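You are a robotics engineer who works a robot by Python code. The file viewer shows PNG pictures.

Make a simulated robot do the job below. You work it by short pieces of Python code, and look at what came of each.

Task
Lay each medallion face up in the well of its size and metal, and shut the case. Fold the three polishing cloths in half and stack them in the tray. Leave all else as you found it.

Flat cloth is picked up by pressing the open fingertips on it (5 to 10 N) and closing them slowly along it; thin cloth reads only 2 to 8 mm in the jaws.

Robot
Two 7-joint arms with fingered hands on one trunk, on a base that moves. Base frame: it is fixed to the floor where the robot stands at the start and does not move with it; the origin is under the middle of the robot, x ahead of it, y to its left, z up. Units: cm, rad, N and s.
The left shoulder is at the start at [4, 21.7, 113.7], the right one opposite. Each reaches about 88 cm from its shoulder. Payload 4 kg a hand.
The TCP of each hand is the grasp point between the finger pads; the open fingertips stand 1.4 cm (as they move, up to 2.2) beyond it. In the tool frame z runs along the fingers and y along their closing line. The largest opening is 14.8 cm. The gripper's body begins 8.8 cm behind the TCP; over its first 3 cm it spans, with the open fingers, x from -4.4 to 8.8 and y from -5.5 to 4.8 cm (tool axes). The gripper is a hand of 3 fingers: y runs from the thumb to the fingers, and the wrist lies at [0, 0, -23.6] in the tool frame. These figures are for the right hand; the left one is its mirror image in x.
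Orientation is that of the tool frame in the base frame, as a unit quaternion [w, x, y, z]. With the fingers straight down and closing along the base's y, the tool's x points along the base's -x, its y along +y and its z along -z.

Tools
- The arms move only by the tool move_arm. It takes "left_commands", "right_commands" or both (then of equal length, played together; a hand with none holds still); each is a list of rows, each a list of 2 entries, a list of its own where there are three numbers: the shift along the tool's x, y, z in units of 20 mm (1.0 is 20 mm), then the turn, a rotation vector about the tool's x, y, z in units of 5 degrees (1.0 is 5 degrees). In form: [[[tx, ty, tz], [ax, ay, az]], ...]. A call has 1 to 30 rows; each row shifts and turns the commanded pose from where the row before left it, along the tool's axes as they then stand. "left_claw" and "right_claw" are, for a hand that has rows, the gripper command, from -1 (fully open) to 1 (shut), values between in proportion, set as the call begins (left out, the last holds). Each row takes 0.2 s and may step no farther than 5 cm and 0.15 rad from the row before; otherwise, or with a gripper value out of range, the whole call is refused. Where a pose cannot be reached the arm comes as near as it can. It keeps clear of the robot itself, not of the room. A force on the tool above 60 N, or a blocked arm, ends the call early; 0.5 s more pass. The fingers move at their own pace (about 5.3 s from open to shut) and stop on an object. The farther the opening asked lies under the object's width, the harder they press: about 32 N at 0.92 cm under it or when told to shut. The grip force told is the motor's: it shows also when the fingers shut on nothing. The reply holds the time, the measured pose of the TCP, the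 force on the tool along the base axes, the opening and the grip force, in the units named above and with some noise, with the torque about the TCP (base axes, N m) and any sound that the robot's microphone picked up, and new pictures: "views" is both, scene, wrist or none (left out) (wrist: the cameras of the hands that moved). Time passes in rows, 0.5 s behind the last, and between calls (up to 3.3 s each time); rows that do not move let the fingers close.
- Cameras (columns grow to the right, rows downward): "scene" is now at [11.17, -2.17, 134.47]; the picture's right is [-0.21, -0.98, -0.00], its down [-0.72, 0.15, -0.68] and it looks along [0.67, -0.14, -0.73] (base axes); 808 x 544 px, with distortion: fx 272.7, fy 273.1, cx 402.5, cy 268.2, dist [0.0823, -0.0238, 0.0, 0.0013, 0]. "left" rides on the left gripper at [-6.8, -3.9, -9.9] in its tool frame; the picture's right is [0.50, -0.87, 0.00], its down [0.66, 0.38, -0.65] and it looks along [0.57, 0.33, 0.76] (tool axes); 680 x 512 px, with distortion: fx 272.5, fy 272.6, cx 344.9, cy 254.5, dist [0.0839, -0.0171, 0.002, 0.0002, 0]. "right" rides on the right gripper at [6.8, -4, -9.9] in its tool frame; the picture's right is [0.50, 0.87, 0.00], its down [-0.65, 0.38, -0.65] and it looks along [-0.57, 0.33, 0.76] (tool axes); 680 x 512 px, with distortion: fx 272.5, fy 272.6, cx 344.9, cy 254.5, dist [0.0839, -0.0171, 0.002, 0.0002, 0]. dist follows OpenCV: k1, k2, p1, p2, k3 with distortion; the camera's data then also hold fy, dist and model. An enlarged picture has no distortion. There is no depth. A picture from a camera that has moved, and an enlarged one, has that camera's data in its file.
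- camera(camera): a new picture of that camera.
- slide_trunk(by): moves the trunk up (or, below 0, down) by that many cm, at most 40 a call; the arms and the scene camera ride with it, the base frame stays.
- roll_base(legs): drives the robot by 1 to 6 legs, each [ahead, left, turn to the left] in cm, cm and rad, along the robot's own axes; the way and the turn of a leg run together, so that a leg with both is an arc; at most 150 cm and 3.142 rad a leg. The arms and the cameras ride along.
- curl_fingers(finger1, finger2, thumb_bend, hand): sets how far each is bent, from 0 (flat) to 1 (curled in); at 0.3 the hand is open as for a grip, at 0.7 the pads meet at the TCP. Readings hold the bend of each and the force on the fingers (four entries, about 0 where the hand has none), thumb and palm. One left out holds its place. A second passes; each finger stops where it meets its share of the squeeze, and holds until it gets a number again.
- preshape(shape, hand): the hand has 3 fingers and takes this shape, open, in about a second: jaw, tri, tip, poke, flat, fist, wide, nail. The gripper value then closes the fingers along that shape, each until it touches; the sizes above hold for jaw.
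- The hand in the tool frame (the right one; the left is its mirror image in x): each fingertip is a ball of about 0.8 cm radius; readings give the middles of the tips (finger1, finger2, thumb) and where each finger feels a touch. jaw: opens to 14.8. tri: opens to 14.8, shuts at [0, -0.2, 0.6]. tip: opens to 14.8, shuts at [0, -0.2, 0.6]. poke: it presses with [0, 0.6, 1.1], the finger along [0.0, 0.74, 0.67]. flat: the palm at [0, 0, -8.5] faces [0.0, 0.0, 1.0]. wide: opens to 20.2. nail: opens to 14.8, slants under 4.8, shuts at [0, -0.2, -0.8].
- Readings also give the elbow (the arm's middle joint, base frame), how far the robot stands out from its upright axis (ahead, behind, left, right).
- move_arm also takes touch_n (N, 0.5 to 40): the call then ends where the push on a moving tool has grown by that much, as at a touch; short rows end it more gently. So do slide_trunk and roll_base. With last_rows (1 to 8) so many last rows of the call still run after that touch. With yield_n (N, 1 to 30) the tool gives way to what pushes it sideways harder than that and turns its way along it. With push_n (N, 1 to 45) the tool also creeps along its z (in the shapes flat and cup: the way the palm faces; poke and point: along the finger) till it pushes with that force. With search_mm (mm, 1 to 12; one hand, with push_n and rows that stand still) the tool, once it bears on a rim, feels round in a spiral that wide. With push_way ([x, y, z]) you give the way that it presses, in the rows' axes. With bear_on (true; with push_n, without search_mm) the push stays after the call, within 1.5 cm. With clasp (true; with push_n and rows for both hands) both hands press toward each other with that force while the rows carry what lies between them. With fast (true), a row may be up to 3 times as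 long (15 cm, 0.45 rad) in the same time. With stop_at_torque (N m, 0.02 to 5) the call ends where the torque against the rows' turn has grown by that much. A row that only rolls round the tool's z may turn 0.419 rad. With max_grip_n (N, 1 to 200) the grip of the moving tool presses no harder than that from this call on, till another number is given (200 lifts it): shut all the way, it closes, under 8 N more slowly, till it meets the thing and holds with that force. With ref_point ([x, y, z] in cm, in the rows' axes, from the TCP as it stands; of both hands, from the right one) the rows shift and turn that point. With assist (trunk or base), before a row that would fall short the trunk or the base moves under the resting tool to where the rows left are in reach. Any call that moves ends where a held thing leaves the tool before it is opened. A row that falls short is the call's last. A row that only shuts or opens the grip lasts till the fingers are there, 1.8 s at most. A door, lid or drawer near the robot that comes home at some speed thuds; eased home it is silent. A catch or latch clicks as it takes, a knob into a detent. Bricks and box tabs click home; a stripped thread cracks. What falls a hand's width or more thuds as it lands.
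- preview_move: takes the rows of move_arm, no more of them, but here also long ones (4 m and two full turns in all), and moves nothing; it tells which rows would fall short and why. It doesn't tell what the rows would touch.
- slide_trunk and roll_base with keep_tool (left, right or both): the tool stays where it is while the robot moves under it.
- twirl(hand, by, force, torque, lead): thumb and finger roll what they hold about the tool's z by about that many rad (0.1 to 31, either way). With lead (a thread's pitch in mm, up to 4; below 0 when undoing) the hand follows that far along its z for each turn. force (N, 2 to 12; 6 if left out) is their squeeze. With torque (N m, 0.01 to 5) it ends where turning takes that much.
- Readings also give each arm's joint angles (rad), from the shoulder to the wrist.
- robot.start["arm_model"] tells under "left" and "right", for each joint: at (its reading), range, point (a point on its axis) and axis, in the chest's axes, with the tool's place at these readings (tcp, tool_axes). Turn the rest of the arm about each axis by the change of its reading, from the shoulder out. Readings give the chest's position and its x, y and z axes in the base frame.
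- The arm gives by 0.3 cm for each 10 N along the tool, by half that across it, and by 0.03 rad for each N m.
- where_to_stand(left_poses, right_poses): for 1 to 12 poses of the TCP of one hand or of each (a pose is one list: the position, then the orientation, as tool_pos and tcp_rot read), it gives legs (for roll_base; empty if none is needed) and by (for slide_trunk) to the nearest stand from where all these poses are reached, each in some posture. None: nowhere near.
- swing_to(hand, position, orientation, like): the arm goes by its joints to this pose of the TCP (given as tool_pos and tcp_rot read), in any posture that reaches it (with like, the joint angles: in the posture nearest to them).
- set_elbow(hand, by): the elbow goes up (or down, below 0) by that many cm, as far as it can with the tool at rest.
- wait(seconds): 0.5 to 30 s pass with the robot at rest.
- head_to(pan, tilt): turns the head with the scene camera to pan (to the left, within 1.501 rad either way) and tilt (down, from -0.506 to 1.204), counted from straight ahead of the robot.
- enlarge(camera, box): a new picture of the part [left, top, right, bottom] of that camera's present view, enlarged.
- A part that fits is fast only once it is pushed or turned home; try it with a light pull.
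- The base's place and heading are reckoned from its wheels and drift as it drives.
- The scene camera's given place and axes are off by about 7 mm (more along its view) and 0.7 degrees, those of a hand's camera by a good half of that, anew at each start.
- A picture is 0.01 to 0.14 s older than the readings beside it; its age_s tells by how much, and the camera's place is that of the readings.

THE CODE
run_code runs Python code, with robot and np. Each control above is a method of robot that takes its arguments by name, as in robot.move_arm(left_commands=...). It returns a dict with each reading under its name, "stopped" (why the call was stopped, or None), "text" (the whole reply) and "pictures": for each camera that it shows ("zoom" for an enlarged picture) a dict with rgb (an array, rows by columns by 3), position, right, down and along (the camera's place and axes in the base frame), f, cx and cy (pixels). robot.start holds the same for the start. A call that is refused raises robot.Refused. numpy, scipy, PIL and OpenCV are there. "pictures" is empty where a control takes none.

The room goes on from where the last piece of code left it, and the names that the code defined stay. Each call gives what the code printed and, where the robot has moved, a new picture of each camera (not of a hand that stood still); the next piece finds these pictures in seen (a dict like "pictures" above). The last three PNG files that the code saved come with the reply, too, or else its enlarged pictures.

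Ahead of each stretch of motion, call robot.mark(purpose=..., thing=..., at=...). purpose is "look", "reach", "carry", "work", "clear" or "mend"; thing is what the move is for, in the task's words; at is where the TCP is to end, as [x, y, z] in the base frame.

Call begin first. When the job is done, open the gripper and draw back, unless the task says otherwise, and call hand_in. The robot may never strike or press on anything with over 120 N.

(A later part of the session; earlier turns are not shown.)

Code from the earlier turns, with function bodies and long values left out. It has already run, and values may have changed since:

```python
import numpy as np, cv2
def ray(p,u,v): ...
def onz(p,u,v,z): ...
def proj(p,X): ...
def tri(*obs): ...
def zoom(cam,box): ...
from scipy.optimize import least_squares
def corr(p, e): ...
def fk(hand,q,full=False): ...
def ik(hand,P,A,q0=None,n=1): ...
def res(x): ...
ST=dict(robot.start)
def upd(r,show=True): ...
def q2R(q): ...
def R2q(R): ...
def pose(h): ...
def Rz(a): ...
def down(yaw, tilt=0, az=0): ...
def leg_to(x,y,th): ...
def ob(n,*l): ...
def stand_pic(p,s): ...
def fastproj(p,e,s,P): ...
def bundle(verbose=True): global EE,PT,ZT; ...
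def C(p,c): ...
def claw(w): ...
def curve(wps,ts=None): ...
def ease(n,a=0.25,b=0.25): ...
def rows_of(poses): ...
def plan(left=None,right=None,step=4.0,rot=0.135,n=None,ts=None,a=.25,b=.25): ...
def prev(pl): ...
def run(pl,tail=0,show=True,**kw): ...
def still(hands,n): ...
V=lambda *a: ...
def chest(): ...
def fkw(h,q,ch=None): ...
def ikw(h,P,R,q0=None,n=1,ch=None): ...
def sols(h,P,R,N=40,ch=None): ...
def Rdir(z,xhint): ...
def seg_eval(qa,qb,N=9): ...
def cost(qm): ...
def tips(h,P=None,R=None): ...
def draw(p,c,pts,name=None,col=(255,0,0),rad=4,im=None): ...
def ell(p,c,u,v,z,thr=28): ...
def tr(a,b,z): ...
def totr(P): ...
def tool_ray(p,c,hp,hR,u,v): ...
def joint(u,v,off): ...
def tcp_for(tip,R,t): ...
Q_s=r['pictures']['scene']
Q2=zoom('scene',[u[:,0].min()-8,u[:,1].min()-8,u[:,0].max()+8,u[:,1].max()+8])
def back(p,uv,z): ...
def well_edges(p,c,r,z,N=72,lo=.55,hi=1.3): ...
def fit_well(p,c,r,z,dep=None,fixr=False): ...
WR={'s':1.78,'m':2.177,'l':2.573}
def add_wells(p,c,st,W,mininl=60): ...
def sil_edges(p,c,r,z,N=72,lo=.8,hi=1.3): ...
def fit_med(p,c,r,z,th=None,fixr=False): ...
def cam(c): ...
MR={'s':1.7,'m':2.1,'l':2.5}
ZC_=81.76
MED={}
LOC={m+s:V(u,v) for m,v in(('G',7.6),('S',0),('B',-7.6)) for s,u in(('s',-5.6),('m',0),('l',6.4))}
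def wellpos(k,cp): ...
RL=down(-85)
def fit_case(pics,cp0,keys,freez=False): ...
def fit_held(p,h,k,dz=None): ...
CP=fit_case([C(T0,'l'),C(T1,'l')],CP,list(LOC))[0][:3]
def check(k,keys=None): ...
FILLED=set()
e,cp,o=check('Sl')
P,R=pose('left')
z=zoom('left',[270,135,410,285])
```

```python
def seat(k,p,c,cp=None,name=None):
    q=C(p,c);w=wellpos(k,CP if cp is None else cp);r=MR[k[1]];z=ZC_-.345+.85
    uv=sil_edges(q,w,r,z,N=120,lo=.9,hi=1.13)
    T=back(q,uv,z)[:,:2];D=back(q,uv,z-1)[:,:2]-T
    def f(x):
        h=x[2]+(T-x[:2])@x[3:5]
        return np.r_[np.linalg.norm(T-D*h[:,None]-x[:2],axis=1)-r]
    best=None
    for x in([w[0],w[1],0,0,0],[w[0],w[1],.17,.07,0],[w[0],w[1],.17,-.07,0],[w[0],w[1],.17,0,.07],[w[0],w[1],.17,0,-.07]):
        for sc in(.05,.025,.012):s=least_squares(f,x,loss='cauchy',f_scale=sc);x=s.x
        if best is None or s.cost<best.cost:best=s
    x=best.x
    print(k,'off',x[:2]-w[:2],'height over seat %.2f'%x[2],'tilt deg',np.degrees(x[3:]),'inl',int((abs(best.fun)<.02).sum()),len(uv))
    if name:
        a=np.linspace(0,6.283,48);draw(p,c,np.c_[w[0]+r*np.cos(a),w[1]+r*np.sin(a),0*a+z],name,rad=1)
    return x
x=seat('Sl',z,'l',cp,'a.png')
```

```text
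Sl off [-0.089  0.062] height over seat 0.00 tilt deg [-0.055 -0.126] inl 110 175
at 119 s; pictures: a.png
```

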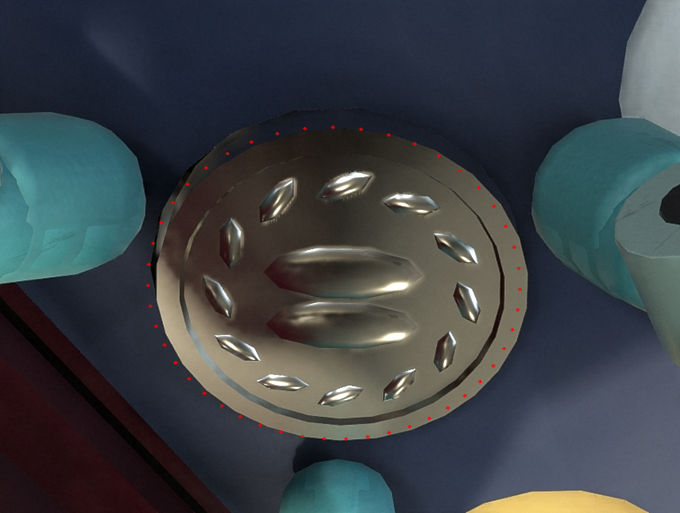

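```python
FILLED.add('Sl');GH=0.8
NAME={m+s:'%s %s medallion'%(S_,M_) for m,M_ in(('G','gold'),('S','silver'),('B','bronze')) for s,S_ in(('s','small'),('m','medium'),('l','large'))}
MED.pop('Sl')
for k in MED:
    z=82.04 if k in('Sm',) else 82.11
    f=fit_med(C(Q2,'s'),MED[k],MR[k[1]],z,th=.85,fixr=True);MED[k]=V(*f['c'],z)
print(MED)
fl=lambda v:[round(float(x),2) for x in v]
def clearance(k,yaw,extra=1.0):
    r=MR[k[1]]+extra/2+.8;m=9
    for a in np.radians(np.array([-90,30,150])+yaw):
        for rr in (r,r-.6):
            t=MED[k][:2]+rr*V(np.cos(a),np.sin(a))
            for j in MED:
                if j!=k:m=min(m,np.linalg.norm(t-MED[j][:2])-MR[j[1]]-1.0)
    return m
def best_yaw(k,y0=-85,need=.45):
    for d in sorted(range(-60,61,5),key=abs):
        if clearance(k,y0+d)>=need:return y0+d
    return max(range(y0-60,y0+61,5),key=lambda y:clearance(k,y))
def reach(k,yaw,h='left'):
    p,R=pose(h);m=MED[k];Rk=down(yaw);u=m-p;u[2]=0;d=np.linalg.norm(u);u/=d
    robot.mark(purpose='reach',thing=NAME[k],at=fl(m+V(0,0,GH)))
    wps=[(p+V(0,0,2),R),(V(*(p+u*5)[:2],87.6),R),(V(*(m-u*3)[:2],87.3),Rk),(m+V(0,0,GH+2),Rk),(m+V(0,0,GH),Rk)]
    r=run(plan(**{h:wps},step=3.6,ts=[0,4.5,12,12+max(d-8,6),19+max(d-8,6),24+max(d-8,6)],a=.2,b=.25),show=False,**{h+'_claw':claw(2*MR[k[1]]+1.0)})
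    print('at',pose(h)[0]-m,ST[h+'_contact_force'],r['stopped'])
def grip(k,h='left'):
    r=run(still([h],3),show=False,max_grip_n=10,**{h+'_claw':claw(2*MR[k[1]]-.8)})
    print('grip',ST[h+'_width'],ST[h+'_grasp_force'],ST[h+'_finger forces'],ST[h+'_fingertips'],ST[h+'_contact_force'])
    return ST[h+'_grasp_force']>5 and abs(ST[h+'_width']-2*MR[k[1]]+.25)<.45
OFF0=V(-.1,.07,0)
def carry(k):
    p,R=pose('left');w=wellpos(k,CP)-OFF0;u=w-p;u[2]=0;d=np.linalg.norm(u);u/=d
    robot.mark(purpose='carry',thing=NAME[k],at=fl(w+V(0,0,1.45)))
    pl=plan(left=[(p+V(0,0,2),R),(V(*(p+u*5)[:2],87.4),R),(V(*(w-u*4)[:2],87.2),RL),(V(w[0],w[1],85.2),RL)],step=3.3,ts=[0,5,13,13+max(d-9,6),21+max(d-9,6)],a=.28,b=.28)
    r=run(pl,show=False);print('hover',pose('left')[0],ST['left_width'],ST['left_finger forces'],r['stopped'])
def measure(k):
    a=cam('left');b=zoom('left',[200,60,480,330])
    cp,n,m=fit_case([C(a,'l'),C(b,'l')],CP,[x for x in LOC if x not in FILLED])
    o,n2,m2=fit_held(C(b,'l'),'left',k)
    print('case',cp[:3],n,m,'held',o,n2,m2)
    P,R=pose('left');t=np.linspace(0,6.283,48);ring=np.c_[np.cos(t),np.sin(t),0*t]
    im=draw(b,'l',ring*MR[k[1]]+P+o,rad=1);draw(b,'l',ring*WR[k[1]]+wellpos(k,cp[:3]),'a.png',col=(0,255,0),rad=1,im=im)
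    return cp[:3],o
k='Sm';y=best_yaw(k);print(y,clearance(k,y))
reach(k,y)
if grip(k):
    carry(k);cp,o=measure(k)
```

```text
{'Sm': array([ 59.729, -16.956,  82.04 ]), 'Ss': array([ 60.141, -23.608,  82.11 ]), 'Gl': array([ 50.426, -17.781,  82.11 ]), 'Gm': array([ 54.372, -25.569,  82.11 ]), 'Gs': array([ 67.491, -22.551,  82.11 ]), 'Bl': array([ 59.687, -30.674,  82.11 ]), 'Bm': array([ 67.116, -31.73 ,  82.11 ]), 'Bs': array([ 54.073, -31.728,  82.11 ])}
-85 1.4617398004963862
at [ 0.011 -0.224  0.71 ] [-0.8, 0.0, 2.1] None
grip 3.87 8.0 [6.0, 7.6, 0.0, 0.0, 6.8, 0.1] [[-2.26, 1.26, 0.54], [2.31, 1.42, 0.54], [0.0, -2.54, 0.52]] [-0.2, 0.5, 2.4]
hover [66.29 14.   85.09] 3.78 [6.9, 8.6, 0.0, 0.0, 8.7, 0.0] None
case [66.158 13.985  0.084] 521 818 held [-0.191 -0.359 -0.373] 50 167
at 130 s; pictures: scene, left, a.png
```

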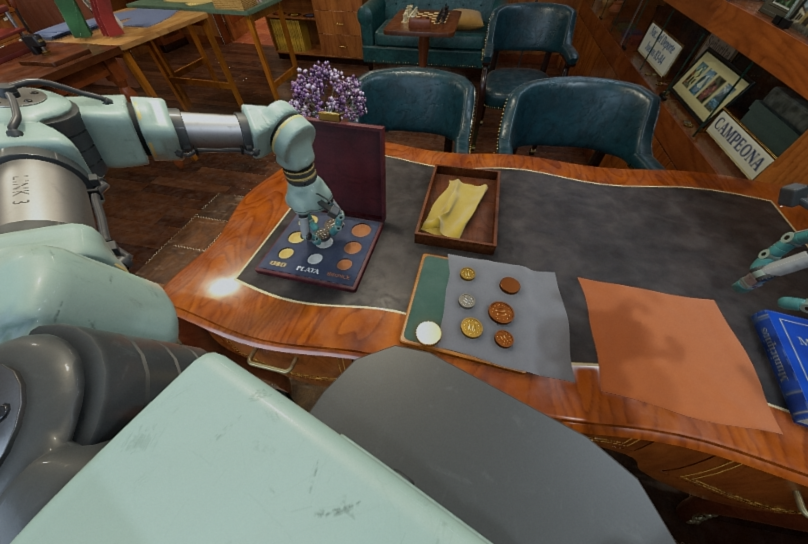

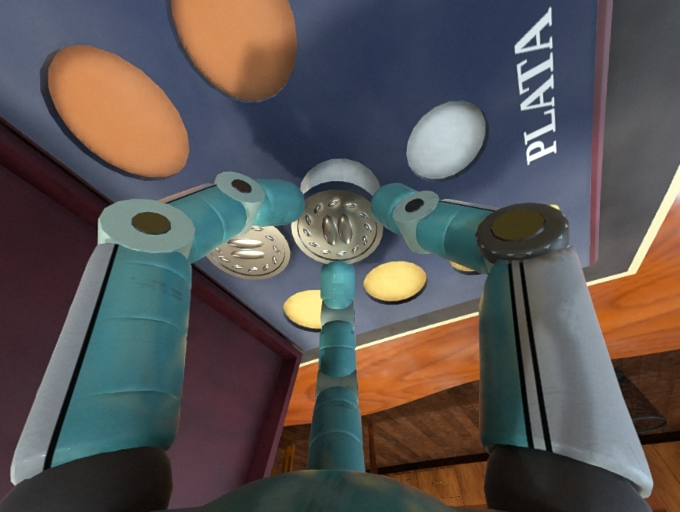

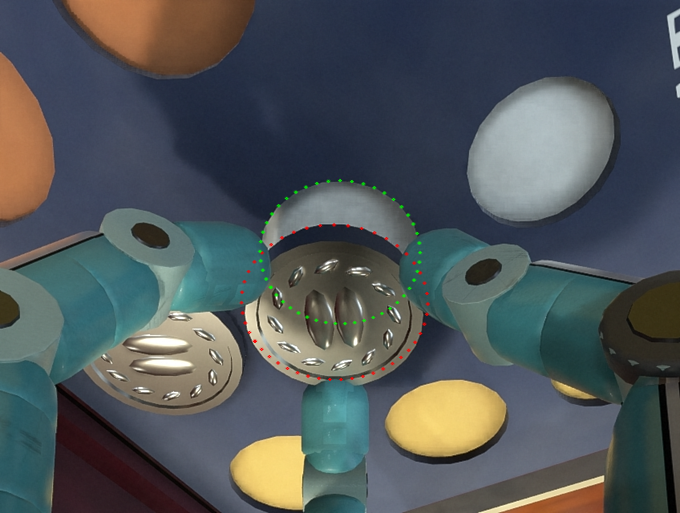

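```python
def fit_held(p,h,k,dz=None):
    P,R=pose(h);c=P+OFF0-V(0,0,.7);r=MR[k[1]]
    uv=sil_edges(p,c,r,c[2],N=140,lo=.88,hi=1.42)
    T=back(p,uv,c[2])[:,:2];D=back(p,uv,c[2]-1)[:,:2]-T
    def f(x):
        d=x[2]
        a=np.linalg.norm(T+D*d-x[:2],axis=1)-r;b=np.minimum(a,np.linalg.norm(T+D*(d+.85)-x[:2],axis=1)-r)
        return np.where(abs(a)<abs(b),a,b)
    best=None
    for d0 in(-.25,-.1,.05,.2,.35):
        for sx,sy in((0,0),(.1,0),(-.1,0),(0,.1),(0,-.1)):
            x=[c[0]+sx,c[1]+sy,d0]
            for sc in(.03,.012):s=least_squares(f,x,loss='cauchy',f_scale=sc);x=s.x
            if best is None or s.cost<best.cost:best=s
    x=best.x;X=V(x[0],x[1],c[2]-x[2])
    return X-P,int((abs(best.fun)<.025).sum()),len(uv)
def measure(k):
    a=cam('left');b=zoom('left',[200,60,480,330]);b2=zoom('left',[275,145,405,280])
    cp,n,m=fit_case([C(a,'l'),C(b,'l')],CP,[x for x in LOC if x not in FILLED])
    o,n2,m2=fit_held(C(b2,'l'),'left',k)
    print('case',cp[:3],n,m,'held',o,n2,m2)
    P,R=pose('left');t=np.linspace(0,6.283,48);ring=np.c_[np.cos(t),np.sin(t),0*t]
    im=draw(b2,'l',ring*MR[k[1]]+P+o,rad=1);draw(b2,'l',ring*MR[k[1]]+P+o-V(0,0,.85),col=(255,255,0),rad=1,im=im);draw(b2,'l',ring*WR[k[1]]+wellpos(k,cp[:3]),'a.png',col=(0,255,0),rad=1,im=im)
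    return cp[:3],o
cp,o=measure(k)
```

```text
case [66.158 13.984  0.084] 523 815 held [ 0.048  0.129 -0.665] 103 206
at 130 s; pictures: a.png
```

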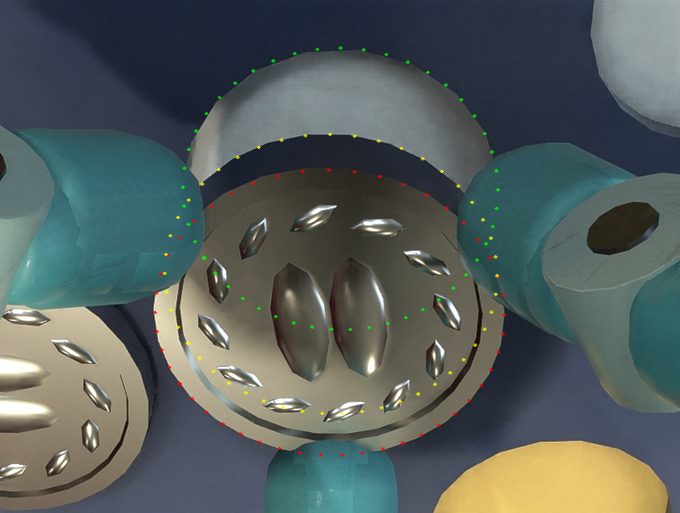

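```python
def case_now():
    a=cam('left');b=zoom('left',[200,60,480,330])
    cp,n,m=fit_case([C(a,'l'),C(b,'l')],CP,[x for x in LOC if x not in FILLED]);return cp[:3],n
def place(k,cp,o,recheck=True,bias=V(0,-.03,0)):
    robot.mark(purpose='carry',thing=NAME[k],at=fl(wellpos(k,cp)-o*V(1,1,0)+V(0,0,1.5)))
    t=wellpos(k,cp)-o+V(0,0,.85)+bias;t[2]=max(t[2]+.12,83.38)
    run(plan(left=[(t+V(0,0,.6),RL),(t,RL)],n=5),show=False)
    cp2,n=case_now() if recheck else (cp+np.r_[bias[:2],0],999)
    if n<60:cp2=cp+np.r_[bias[:2],0]
    P,R=pose('left');e=(P+o-wellpos(k,cp2));print('low',P,'err',e[:2],n,ST['left_contact_force'])
    t=P-V(e[0],e[1],0);t[2]=83.17
    run(plan(left=[(V(t[0],t[1],P[2]-.03),RL),(t,RL)],n=2,a=.01,b=.01),show=False)
    P,R=pose('left');e=(P+o-wellpos(k,cp2));print('down',P,'err',e[:2],ST['left_contact_force'],ST['left_finger forces'])
    return e,cp2
def release(k,cp):
    robot.mark(purpose='clear',thing=NAME[k],at=fl(pose('left')[0]+V(0,0,4)))
    run(still(['left'],2),show=False,left_claw=claw(2*MR[k[1]]+.7))
    z=zoom('left',[270,135,410,285]);x=seat(k,z,'l',cp,'a.png')
    ok=abs(x[2])<.09 and np.abs(np.degrees(x[3:])).max()<2
    if ok:FILLED.add(k);MED.pop(k,None)
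    print('seated',ok);return ok
e,cp=place(k,cp,o)
if np.linalg.norm(e[:2])<.08: release(k,cp)
```

```text
low [66.09 13.85 83.41] err [-0.024  0.017] 528 [0.0, 0.7, -0.1]
down [66.14 13.78 83.27] err [ 0.026 -0.053] [-1.0, 1.3, 1.7] [7.5, 9.1, 0.0, 0.1, 10.2, 0.0]
Sm off [ 0.008 -0.067] height over seat 0.01 tilt deg [-0.005 -0.128] inl 119 132
seated True
at 133 s; pictures: scene, left, a.png
```

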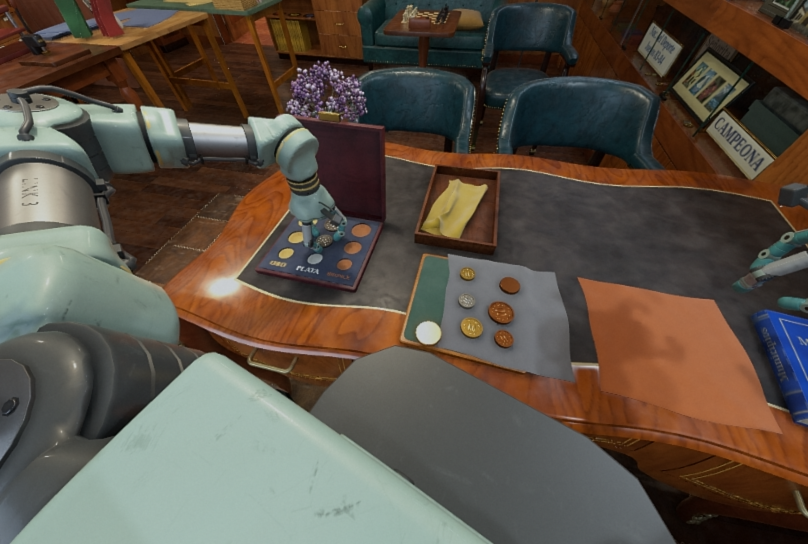

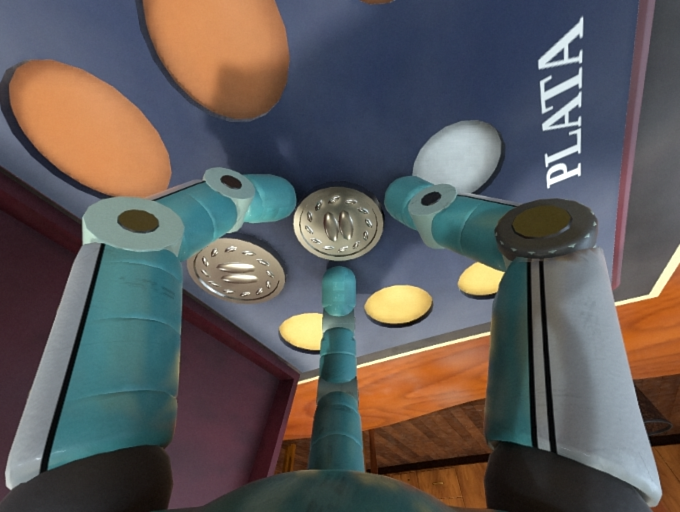

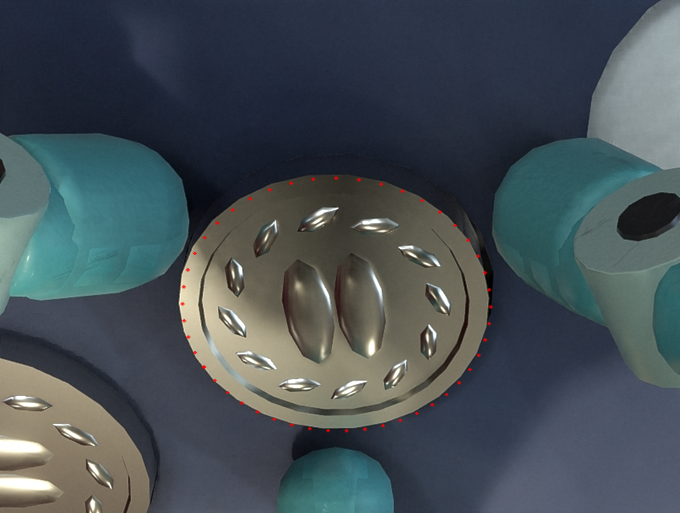

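```python
GH=0.85;OFF0=V(-.03,.1,0)
k='Ss';y=best_yaw(k);print(y,clearance(k,y))
reach(k,y)
if grip(k):
    carry(k);cp,o=measure(k)
```

```text
-95 0.4590875816963895
at [ 5.969 37.378  2.92 ] [-0.4, 0.6, -0.7] stopped in row 3 (left hand): the held thing left the tool; the commanded pose is now the measured one
grip 2.62 0.1 [0.0, 0.0, 0.0, 0.0, 0.0, 0.0] [[-1.77, 1.1, 0.52], [1.79, 0.96, 0.64], [-0.06, -2.05, 0.58]] [-0.7, 0.8, -0.5]
at 136 s; pictures: scene, left
```

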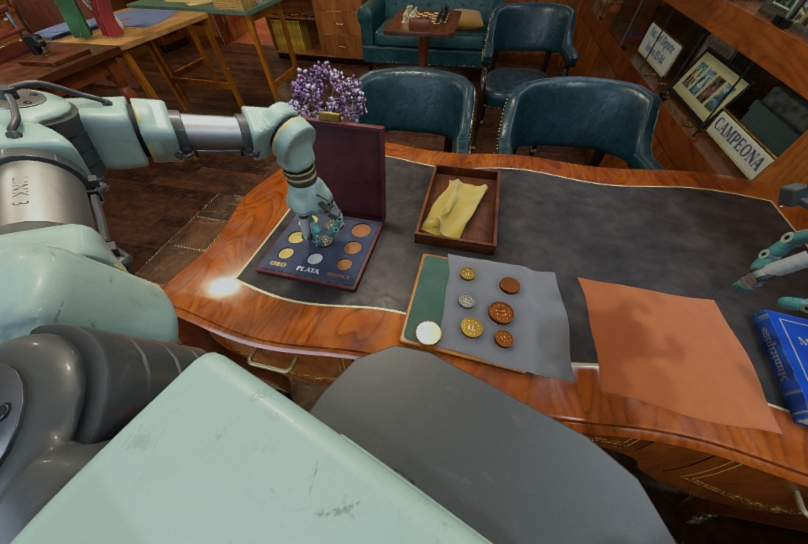

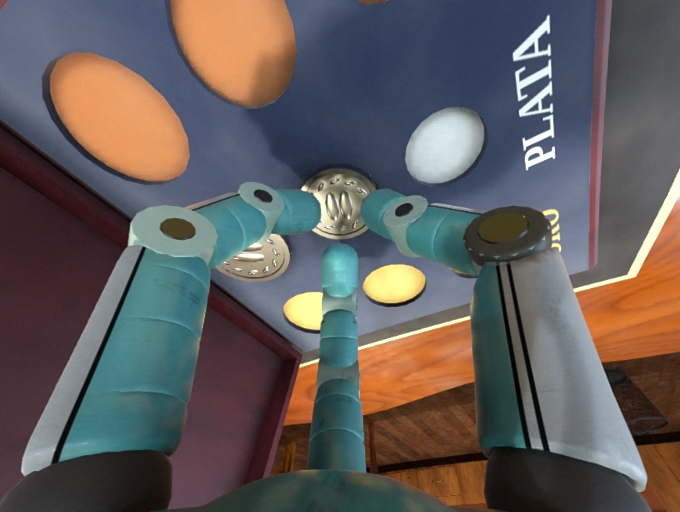

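```python
z=zoom('left',[280,140,400,260]);seat('Sm',z,'l',cp)
def reach(k,yaw,h='left',wps0=None):
    p,R=pose(h);m=MED[k];Rk=down(yaw);u=m-p;u[2]=0;d=np.linalg.norm(u);u/=d;w=2*MR[k[1]]+1.0
    robot.mark(purpose='reach',thing=NAME[k],at=fl(m+V(0,0,GH)))
    wps=[(V(p[0],p[1],max(p[2]+.6,85.3)),R),(V(*(p+u*5)[:2],87.6),R),(V(*(m-u*3)[:2],87.3),Rk),(m+V(0,0,GH+2),Rk),(m+V(0,0,GH),Rk)]
    ts=[0,4.5,12,12+max(d-8,6),19+max(d-8,6),24+max(d-8,6)]
    if w<ST[h+'_width'] and p[2]<84:
        r=run(plan(**{h:wps[:4]},step=3.6,ts=ts[:5],a=.22,b=.22),show=False)
        if not r['stopped']:r=run(plan(**{h:wps[4:]},n=4),show=False,**{h+'_claw':claw(w)})
    else:
        r=run(plan(**{h:wps},step=3.6,ts=ts,a=.2,b=.25),show=False,**{h+'_claw':claw(w)})
    e=pose(h)[0]-m;print('at',e,ST[h+'_contact_force'],r['stopped'])
    return not r['stopped'] and np.linalg.norm(e[:2])<.45
if reach(k,y) and grip(k):
    carry(k);cp,o=measure(k)
```

```text
Sm off [ 0.007 -0.061] height over seat 0.05 tilt deg [-0.065 -0.497] inl 73 108
at [-0.031  0.058  0.76 ] [-0.9, 0.3, -0.3] None
grip 2.98 10.3 [8.4, 8.3, 0.0, 0.1, 8.2, 0.1] [[-2.0, 1.19, 0.49], [1.92, 1.1, 0.61], [0.03, -2.13, 0.51]] [-0.4, 0.5, -0.1]
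hover [ 60.11 -20.43  86.97] 2.53 [0.1, 0.0, 0.1, 0.0, 0.1, 0.0] stopped in row 7 (left hand): the held thing left the tool; the commanded pose is now the measured one
case [66.12  14.112  0.083] 88 251 held [-5.271 -4.297  9.605] 137 137
at 145 s; pictures: scene, left, a.png
```

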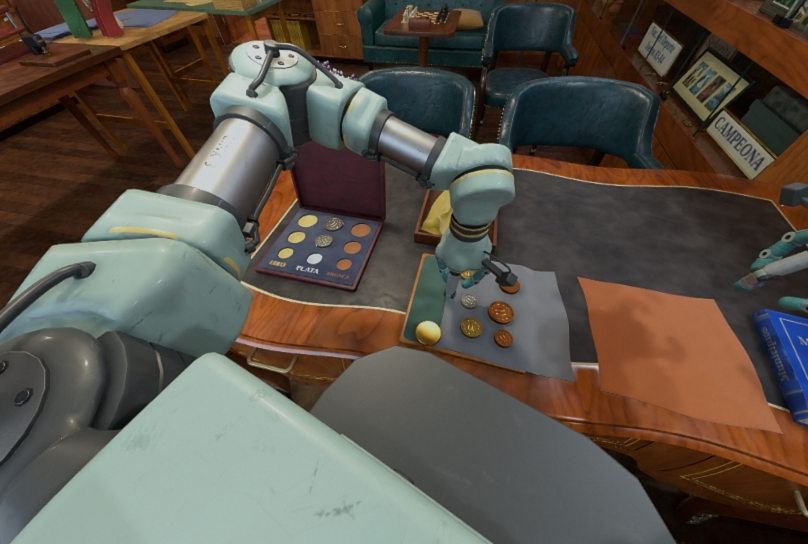

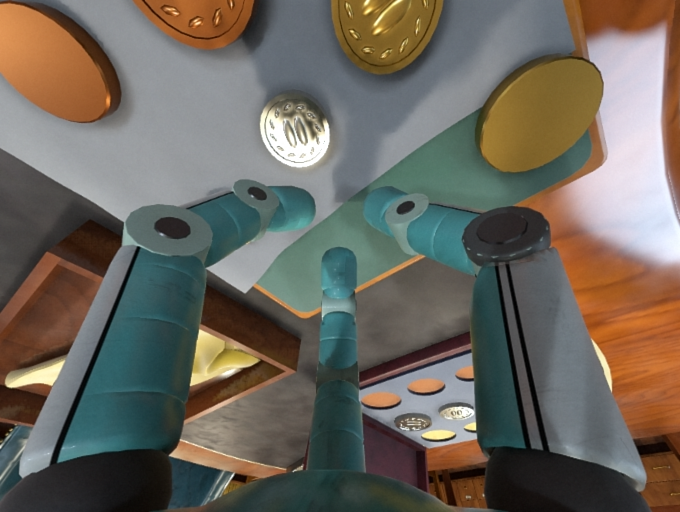

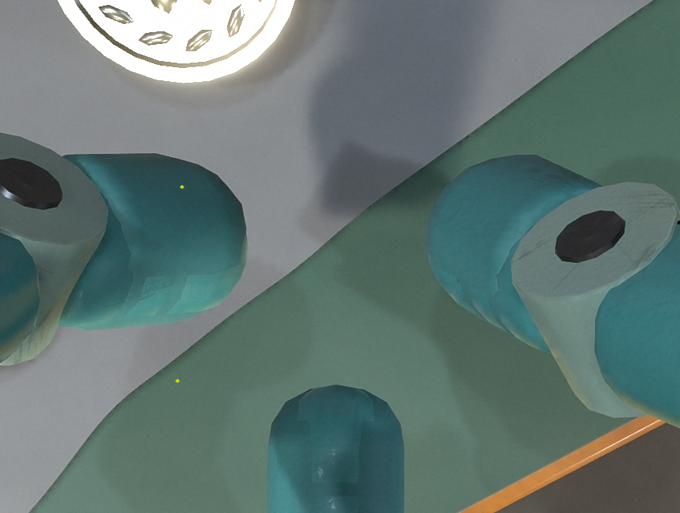

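```python
U0=cam('left');U1=zoom('left',[240,75,360,185])
def fit_free(p,c,r):
    uv=sil_edges(p,c,r,c[2],N=120,lo=.8,hi=1.3);T=back(p,uv,c[2])[:,:2];D=back(p,uv,c[2]-1)[:,:2]-T
    def f(x):
        a=np.linalg.norm(T+D*x[2]-x[:2],axis=1)-r;b=np.minimum(a,np.linalg.norm(T+D*(x[2]+.85)-x[:2],axis=1)-r)
        return np.where(abs(a)<abs(b),a,b)
    best=None
    for d0 in(-.2,0,.2):
        x=[c[0],c[1],d0]
        for sc in(.08,.03,.012):s=least_squares(f,x,loss='cauchy',f_scale=sc);x=s.x
        if best is None or s.cost<best.cost:best=s
    x=best.x;return V(x[0],x[1],c[2]-x[2]),int((abs(best.fun)<.025).sum()),len(uv)
c0=onz(C(U0,'l'),296,131,82.05);print(c0,fit_free(C(U1,'l'),c0,1.7))
for j in('Gl','Bm','Gm'):print(j,MED[j],fit_free(C(U0,'l'),MED[j],MR[j[1]]))
u=proj(C(Q_s,'s'),c0)[0];U2=zoom('scene',[u[0]-50,u[1]-40,u[0]+60,u[1]+50]);print(fit_med(C(U2,'s'),c0,1.7,82.05,th=.85,fixr=True))
```

```text
[ 60.178 -24.068  82.05 ] (array([ 60.245, -24.026,  82.173]), 141, 233)
Gl [ 50.426 -17.781  82.11 ] (array([ 50.371, -17.593,  81.875]), 115, 177)
Bm [ 67.116 -31.73   82.11 ] (array([ 67.258, -31.623,  81.97 ]), 74, 105)
Gm [ 54.372 -25.569  82.11 ] (array([ 54.343, -25.451,  82.175]), 60, 120)
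{'c': array([ 60.286, -24.183]), 'r': np.float64(1.7), 'th': np.float64(0.9), 'n': 130, 'inl': 73}
at 145 s; pictures: 195_zoom.png, 196_zoom.png
```

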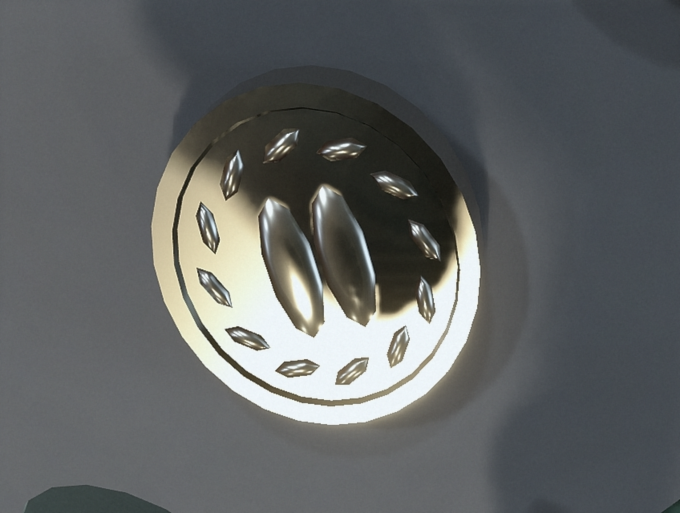

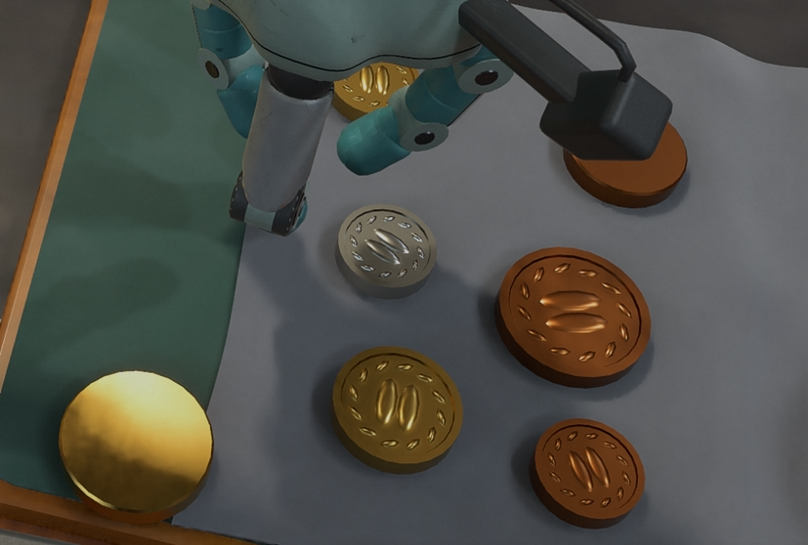

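```python
MED['Ss']=V(60.25,-24.1,82.08);GH=0.6
m=MED['Ss'];y=best_yaw('Ss',-95);print(y,clearance('Ss',y));Rk=down(y)
robot.mark(purpose='mend',thing=NAME['Ss'],at=fl(m+V(0,0,GH)))
r=run(plan(left=[(m+V(0,0,3),Rk),(m+V(0,0,GH),Rk)],step=1.5,b=.5),left_claw=claw(4.3))
if grip('Ss'):
    p,R=pose('left');r=run(plan(left=[(p+V(0,0,2),R)],n=4),tail=1);print(ST['left_fingertips'])
    b2=zoom('left',[275,145,405,280]);print(fit_held(C(b2,'l'),'left','Ss'))
```

```text
-50 0.5088542670101215
t=147.5 stop=None
 left p=[ 60.27 -24.22  82.8 ] F=[-0.3  1.1  3.1] w=4.22 g=0.1 ff=[0.0, 0.0, 0.0, 0.0, 0.0, 0.0]
 right p=[ 68.99 -64.93  94.98] F=[ 0.1 -0.3  0. ] w=4.96 g=0.0 ff=[0.1, 0.0, 0.1, 0.1, 0.0, 0.0] 
grip 3.07 10.4 [8.6, 8.7, 0.0, 0.1, 8.5, 0.1] [[-2.03, 1.16, 0.46], [1.93, 1.04, 0.52], [0.02, -2.19, 0.59]] [-0.5, 0.3, 1.7]
t=150.2 stop=None
 left p=[ 60.27 -24.18  84.62] F=[-0.1  0.8 -1.4] w=3.04 g=10.2 ff=[8.8, 8.9, 0.0, 0.1, 8.7, 0.0]
 right p=[ 68.99 -64.94  94.98] F=[ 0.2 -0.3  0.1] w=4.96 g=0.0 ff=[0.1, 0.0, 0.0, 0.0, 0.0, 0.0] 
[[-2.01, 1.25, 0.56], [1.93, 1.04, 0.52], [0.02, -2.19, 0.59]]
(array([-0.051,  0.033, -0.559]), 104, 206)
at 150 s; pictures: scene, left, 200_zoom.png
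```

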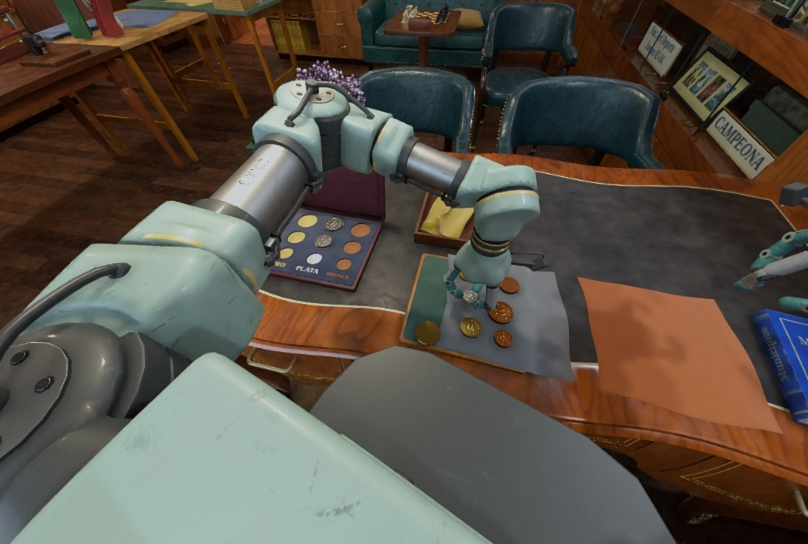

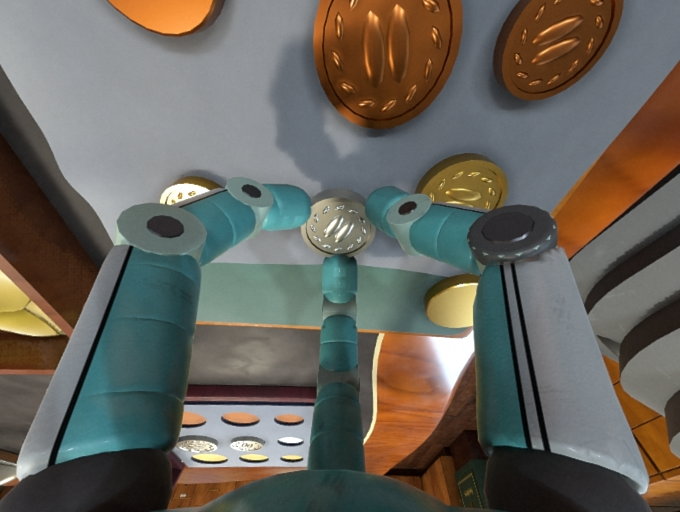

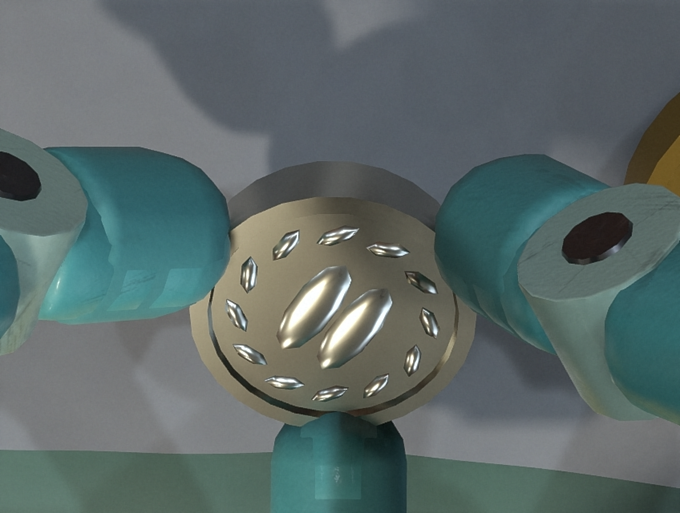

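```python
def carry(k):
    p,R=pose('left');w=wellpos(k,CP)-OFF0;u=w-p;u[2]=0;d=np.linalg.norm(u);u/=d
    robot.mark(purpose='carry',thing=NAME[k],at=fl(w+V(0,0,1.45)))
    wps=[(p+V(0,0,2),R),(V(*(p+u*5)[:2],86.6),R),(V(*(w-u*4)[:2],86.5),RL),(V(w[0],w[1],85.2),RL)];ts=[0,5,13,13+max(d-9,6),21+max(d-9,6)]
    if p[2]>84:wps=wps[1:];ts=[0]+[t-5 for t in ts[2:]]
    r=run(plan(left=wps,step=3.2,ts=ts,a=.28,b=.28),show=False);print('hover',pose('left')[0],ST['left_width'],ST['left_finger forces'],r['stopped'])
    return not r['stopped']
k='Ss'
if carry(k):cp,o=measure(k)
```

```text
hover [60.51 13.34 85.11] 3.04 [8.6, 8.9, 0.0, 0.0, 8.8, 0.0] None
case [66.188 13.932  0.083] 637 778 held [-0.016  0.03  -0.577] 105 196
at 156 s; pictures: scene, left, a.png
```

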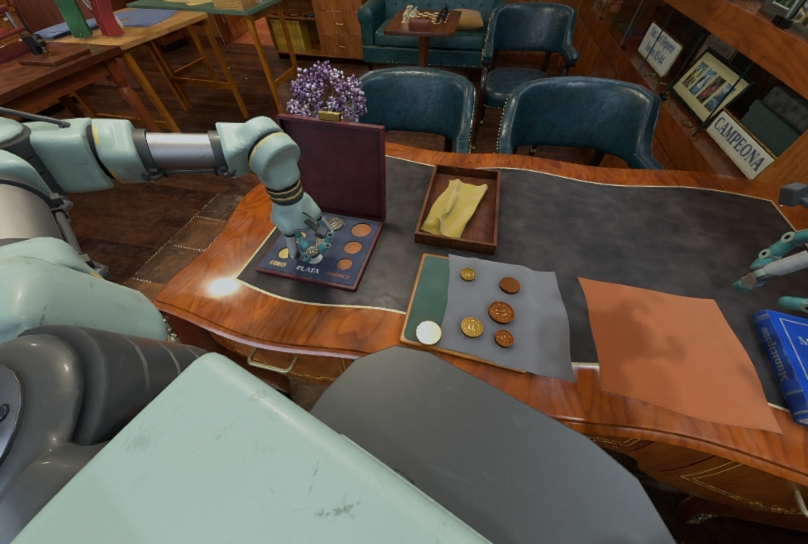

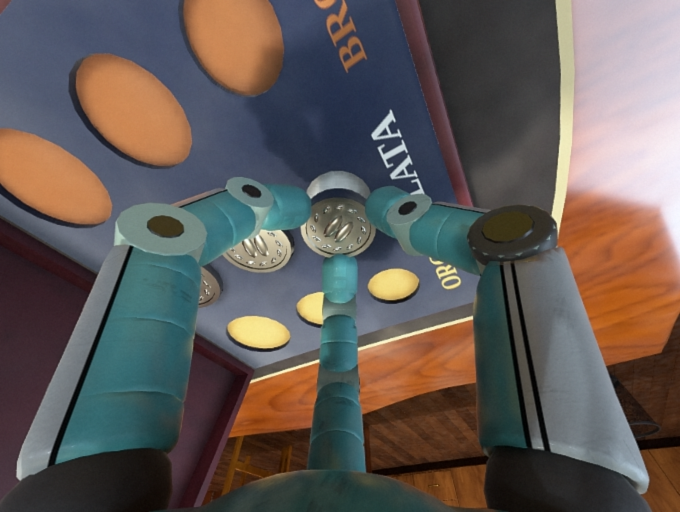

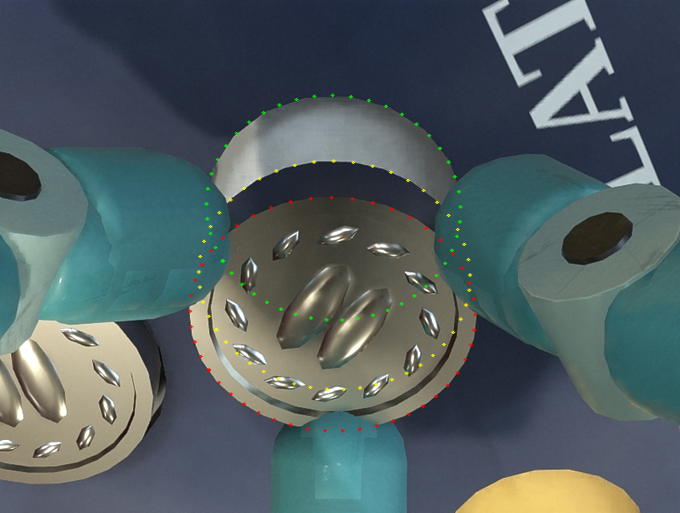

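```python
def place(k,cp,o,bias=V(0,-.02,0)):
    t=wellpos(k,cp)-o+bias;t[2]=83.26
    robot.mark(purpose='carry',thing=NAME[k],at=fl(t))
    run(plan(left=[(t+V(0,0,.7),RL),(t,RL)],n=5),show=False)
    for it in range(3):
        cp2,n=case_now()
        if n<80:cp2=cp+np.r_[bias[:2],0]
        P,R=pose('left');e=(P+o-wellpos(k,cp2));print('low',P,'err',e[:2],n,ST['left_contact_force'])
        if np.linalg.norm(e[:2])<.07:break
        t=P-V(e[0],e[1],0);t[2]=83.29
        run(plan(left=[(t,RL)],n=1),show=False)
    return e,cp2
e,cp=place(k,cp,o)
if np.linalg.norm(e[:2])<.08 and release(k,cp):
    for j in MED: MED[j][2]=82.18 if j!='Gl' else 82.1
    GH=0.55;OFF0=V(-.03,.06,0)
    k='Bl';y=best_yaw(k);print(y,clearance(k,y))
    if reach(k,y) and grip(k) and carry(k):cp,o=measure(k)
```

```text
low [60.67 13.45 83.29] err [0.093 0.015] 357 [-0.1, 0.5, -0.9]
low [60.53 13.42 83.31] err [-0.034 -0.033] 476 [0.7, 0.7, -1.2]
Ss off [ 0.001 -0.019] height over seat 0.14 tilt deg [-6.371 -0.179] inl 113 153
seated False
at 159 s; pictures: scene, left, a.png
```

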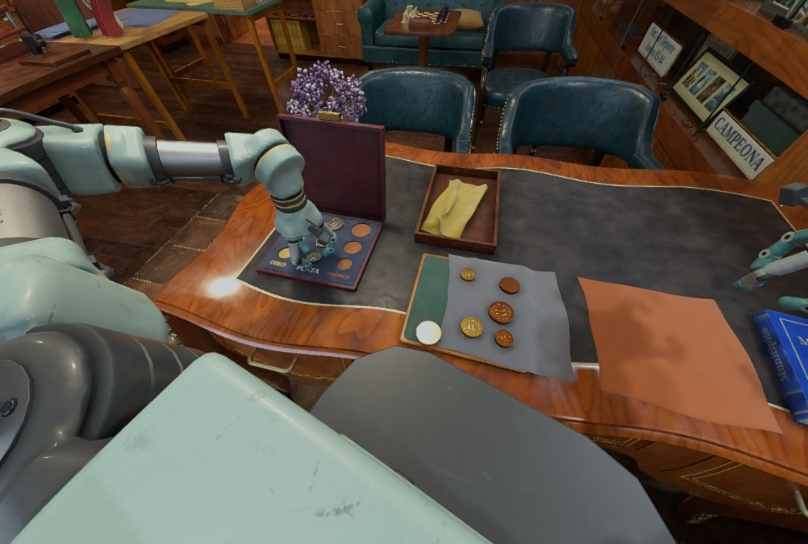

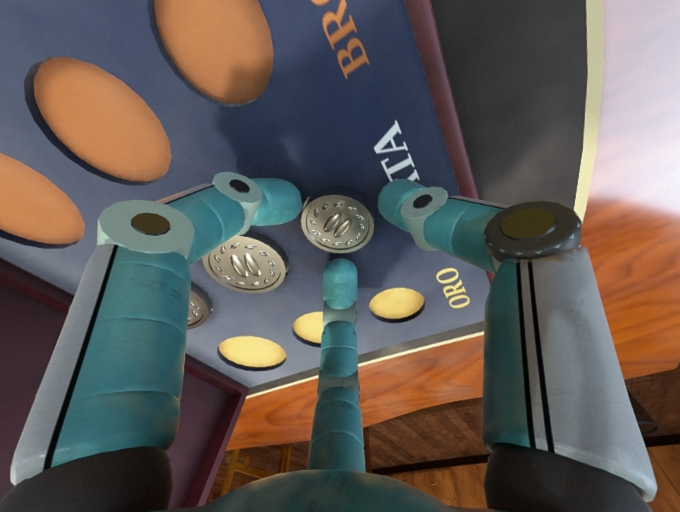

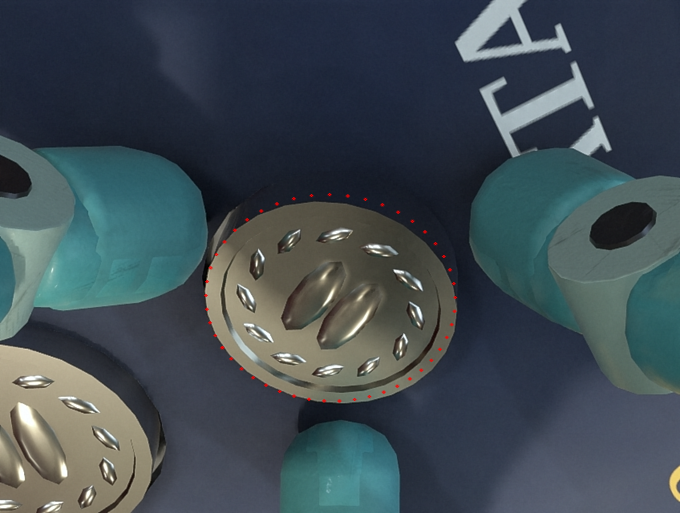

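```python
def nudge(k,x,cp,d=.66):
    g=-V(x[3],x[4],0);g/=np.linalg.norm(g);P,R=pose('left')
    robot.mark(purpose='mend',thing=NAME[k],at=fl(P+g*d))
    run(plan(left=[(P+g*d,RL)],n=4,a=.01,b=.3),touch_n=3)
    z=zoom('left',[270,135,410,285]);x=seat(k,z,'l',cp,'a.png')
    ok=abs(x[2])<.09 and np.abs(np.degrees(x[3:])).max()<2
    if ok:FILLED.add(k);MED.pop(k,None)
    print('seated',ok);return ok
nudge('Ss',V(0,0,0,-1,-.05),cp)
```

```text
t=160.1 stop=None
 left p=[61.1  13.45 83.31] F=[-0.9 -0.2  0.7] w=4.06 g=0.2 ff=[0.0, 0.6, 0.0, 0.0, 0.4, 0.0]
 right p=[ 68.99 -64.79  95.03] F=[ 0.3 -0.1  0.2] w=4.96 g=0.0 ff=[0.0, 0.0, 0.0, 0.0, 0.0, 0.1] 
Ss off [-0.041 -0.024] height over seat 0.03 tilt deg [-0.07  -0.104] inl 103 136
seated True
at 160 s; pictures: scene, left, a.png
```

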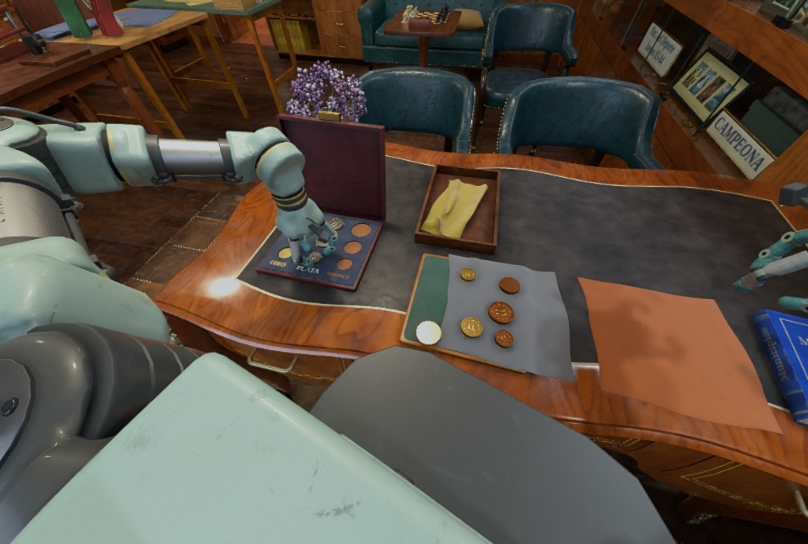

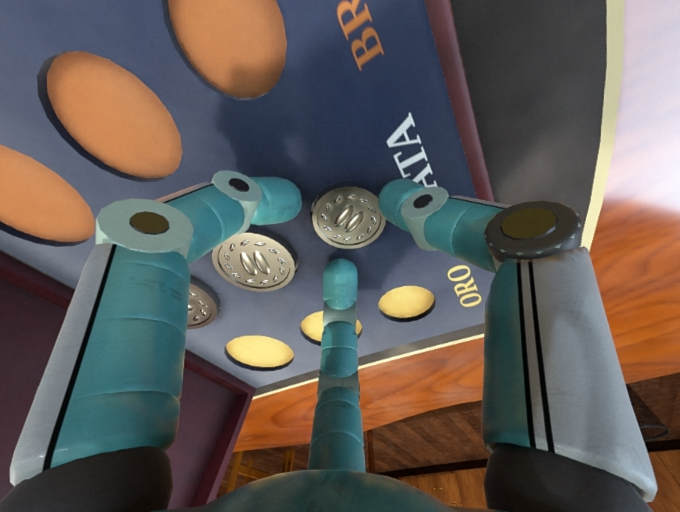

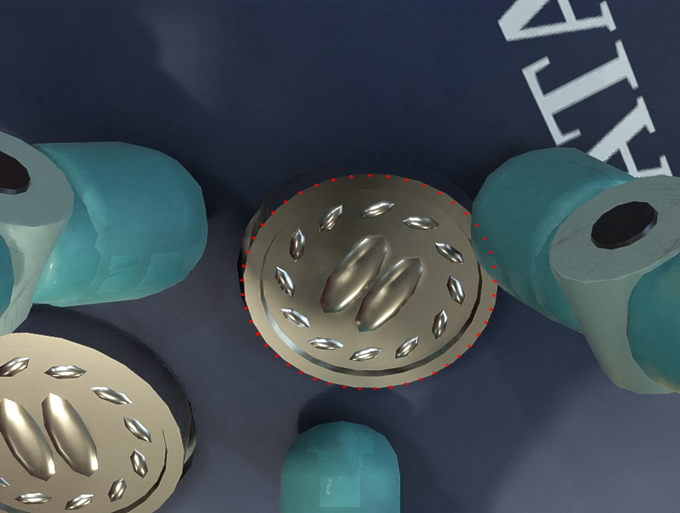

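```python
def reach(k,yaw,h='left'):
    p,R=pose(h);m=MED[k];Rk=down(yaw);u=m-p;u[2]=0;d=np.linalg.norm(u);u/=d;w=2*MR[k[1]]+.95
    robot.mark(purpose='reach',thing=NAME[k],at=fl(m+V(0,0,GH)))
    wps=[(V(p[0],p[1],max(p[2]+.6,85.3)),R),(V(*(p+u*5)[:2],87.4),R),(V(*(m-u*3)[:2],87.2),Rk),(m+V(0,0,GH+2),Rk),(m+V(0,0,GH),Rk)]
    ts=[0,4.5,12,12+max(d-8,6),19+max(d-8,6),24+max(d-8,6)]
    pl=plan(**{h:wps},step=3.6,ts=ts,a=.2,b=.25);key=h+'_commands'
    if p[2]<84:   # leave the seated medallion before the opening changes
        n=3
        r=run({key:pl[key][:n]},show=False)
        if not r['stopped']:r=run({key:pl[key][n:]},show=False,**{h+'_claw':claw(w)})
    else:r=run(pl,show=False,**{h+'_claw':claw(w)})
    e=pose(h)[0]-m;print('at',e,ST[h+'_contact_force'],r['stopped'])
    return not r['stopped'] and np.linalg.norm(e[:2])<.45
for j in MED: MED[j][2]=82.18 if j!='Gl' else 82.1
U2=zoom('scene',[410,255,530,355])
for j in MED:
    f=fit_med(C(U2,'s'),MED[j],MR[j[1]],MED[j][2],th=.85,fixr=True);print(j,f['c']-MED[j][:2],f['inl']);MED[j][:2]=f['c']+V(.04,0)
GH=0.5;OFF0=V(-.03,.06,0)
k='Bl';y=best_yaw(k);print(y,clearance(k,y))
if reach(k,y) and grip(k) and carry(k):cp,o=measure(k)
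```

```text
Gl [-0.031 -0.123] 37
Gm [-0.031  0.001] 80
Gs [0.257 0.005] 40
Bl [-0.073  0.043] 98
Bm [-0.142  0.089] 78
Bs [-0.064 -0.006] 93
-115 0.7642637294343089
at [ 0.246 -0.178  0.59 ] [-0.6, 0.8, 1.0] None
grip 4.74 10.1 [8.3, 7.9, 0.0, 0.0, 8.8, 0.1] [[-2.62, 1.47, 0.51], [2.65, 1.58, 0.48], [0.0, -2.98, 0.5]] [1.0, -0.4, 2.9]
hover [73.24  6.97 84.98] 4.7 [7.9, 8.1, 0.1, 0.1, 8.9, 0.0] None
case [66.13  13.936  0.084] 358 515 held [-0.114  0.055 -0.574] 96 187
at 174 s; pictures: scene, left, a.png
```

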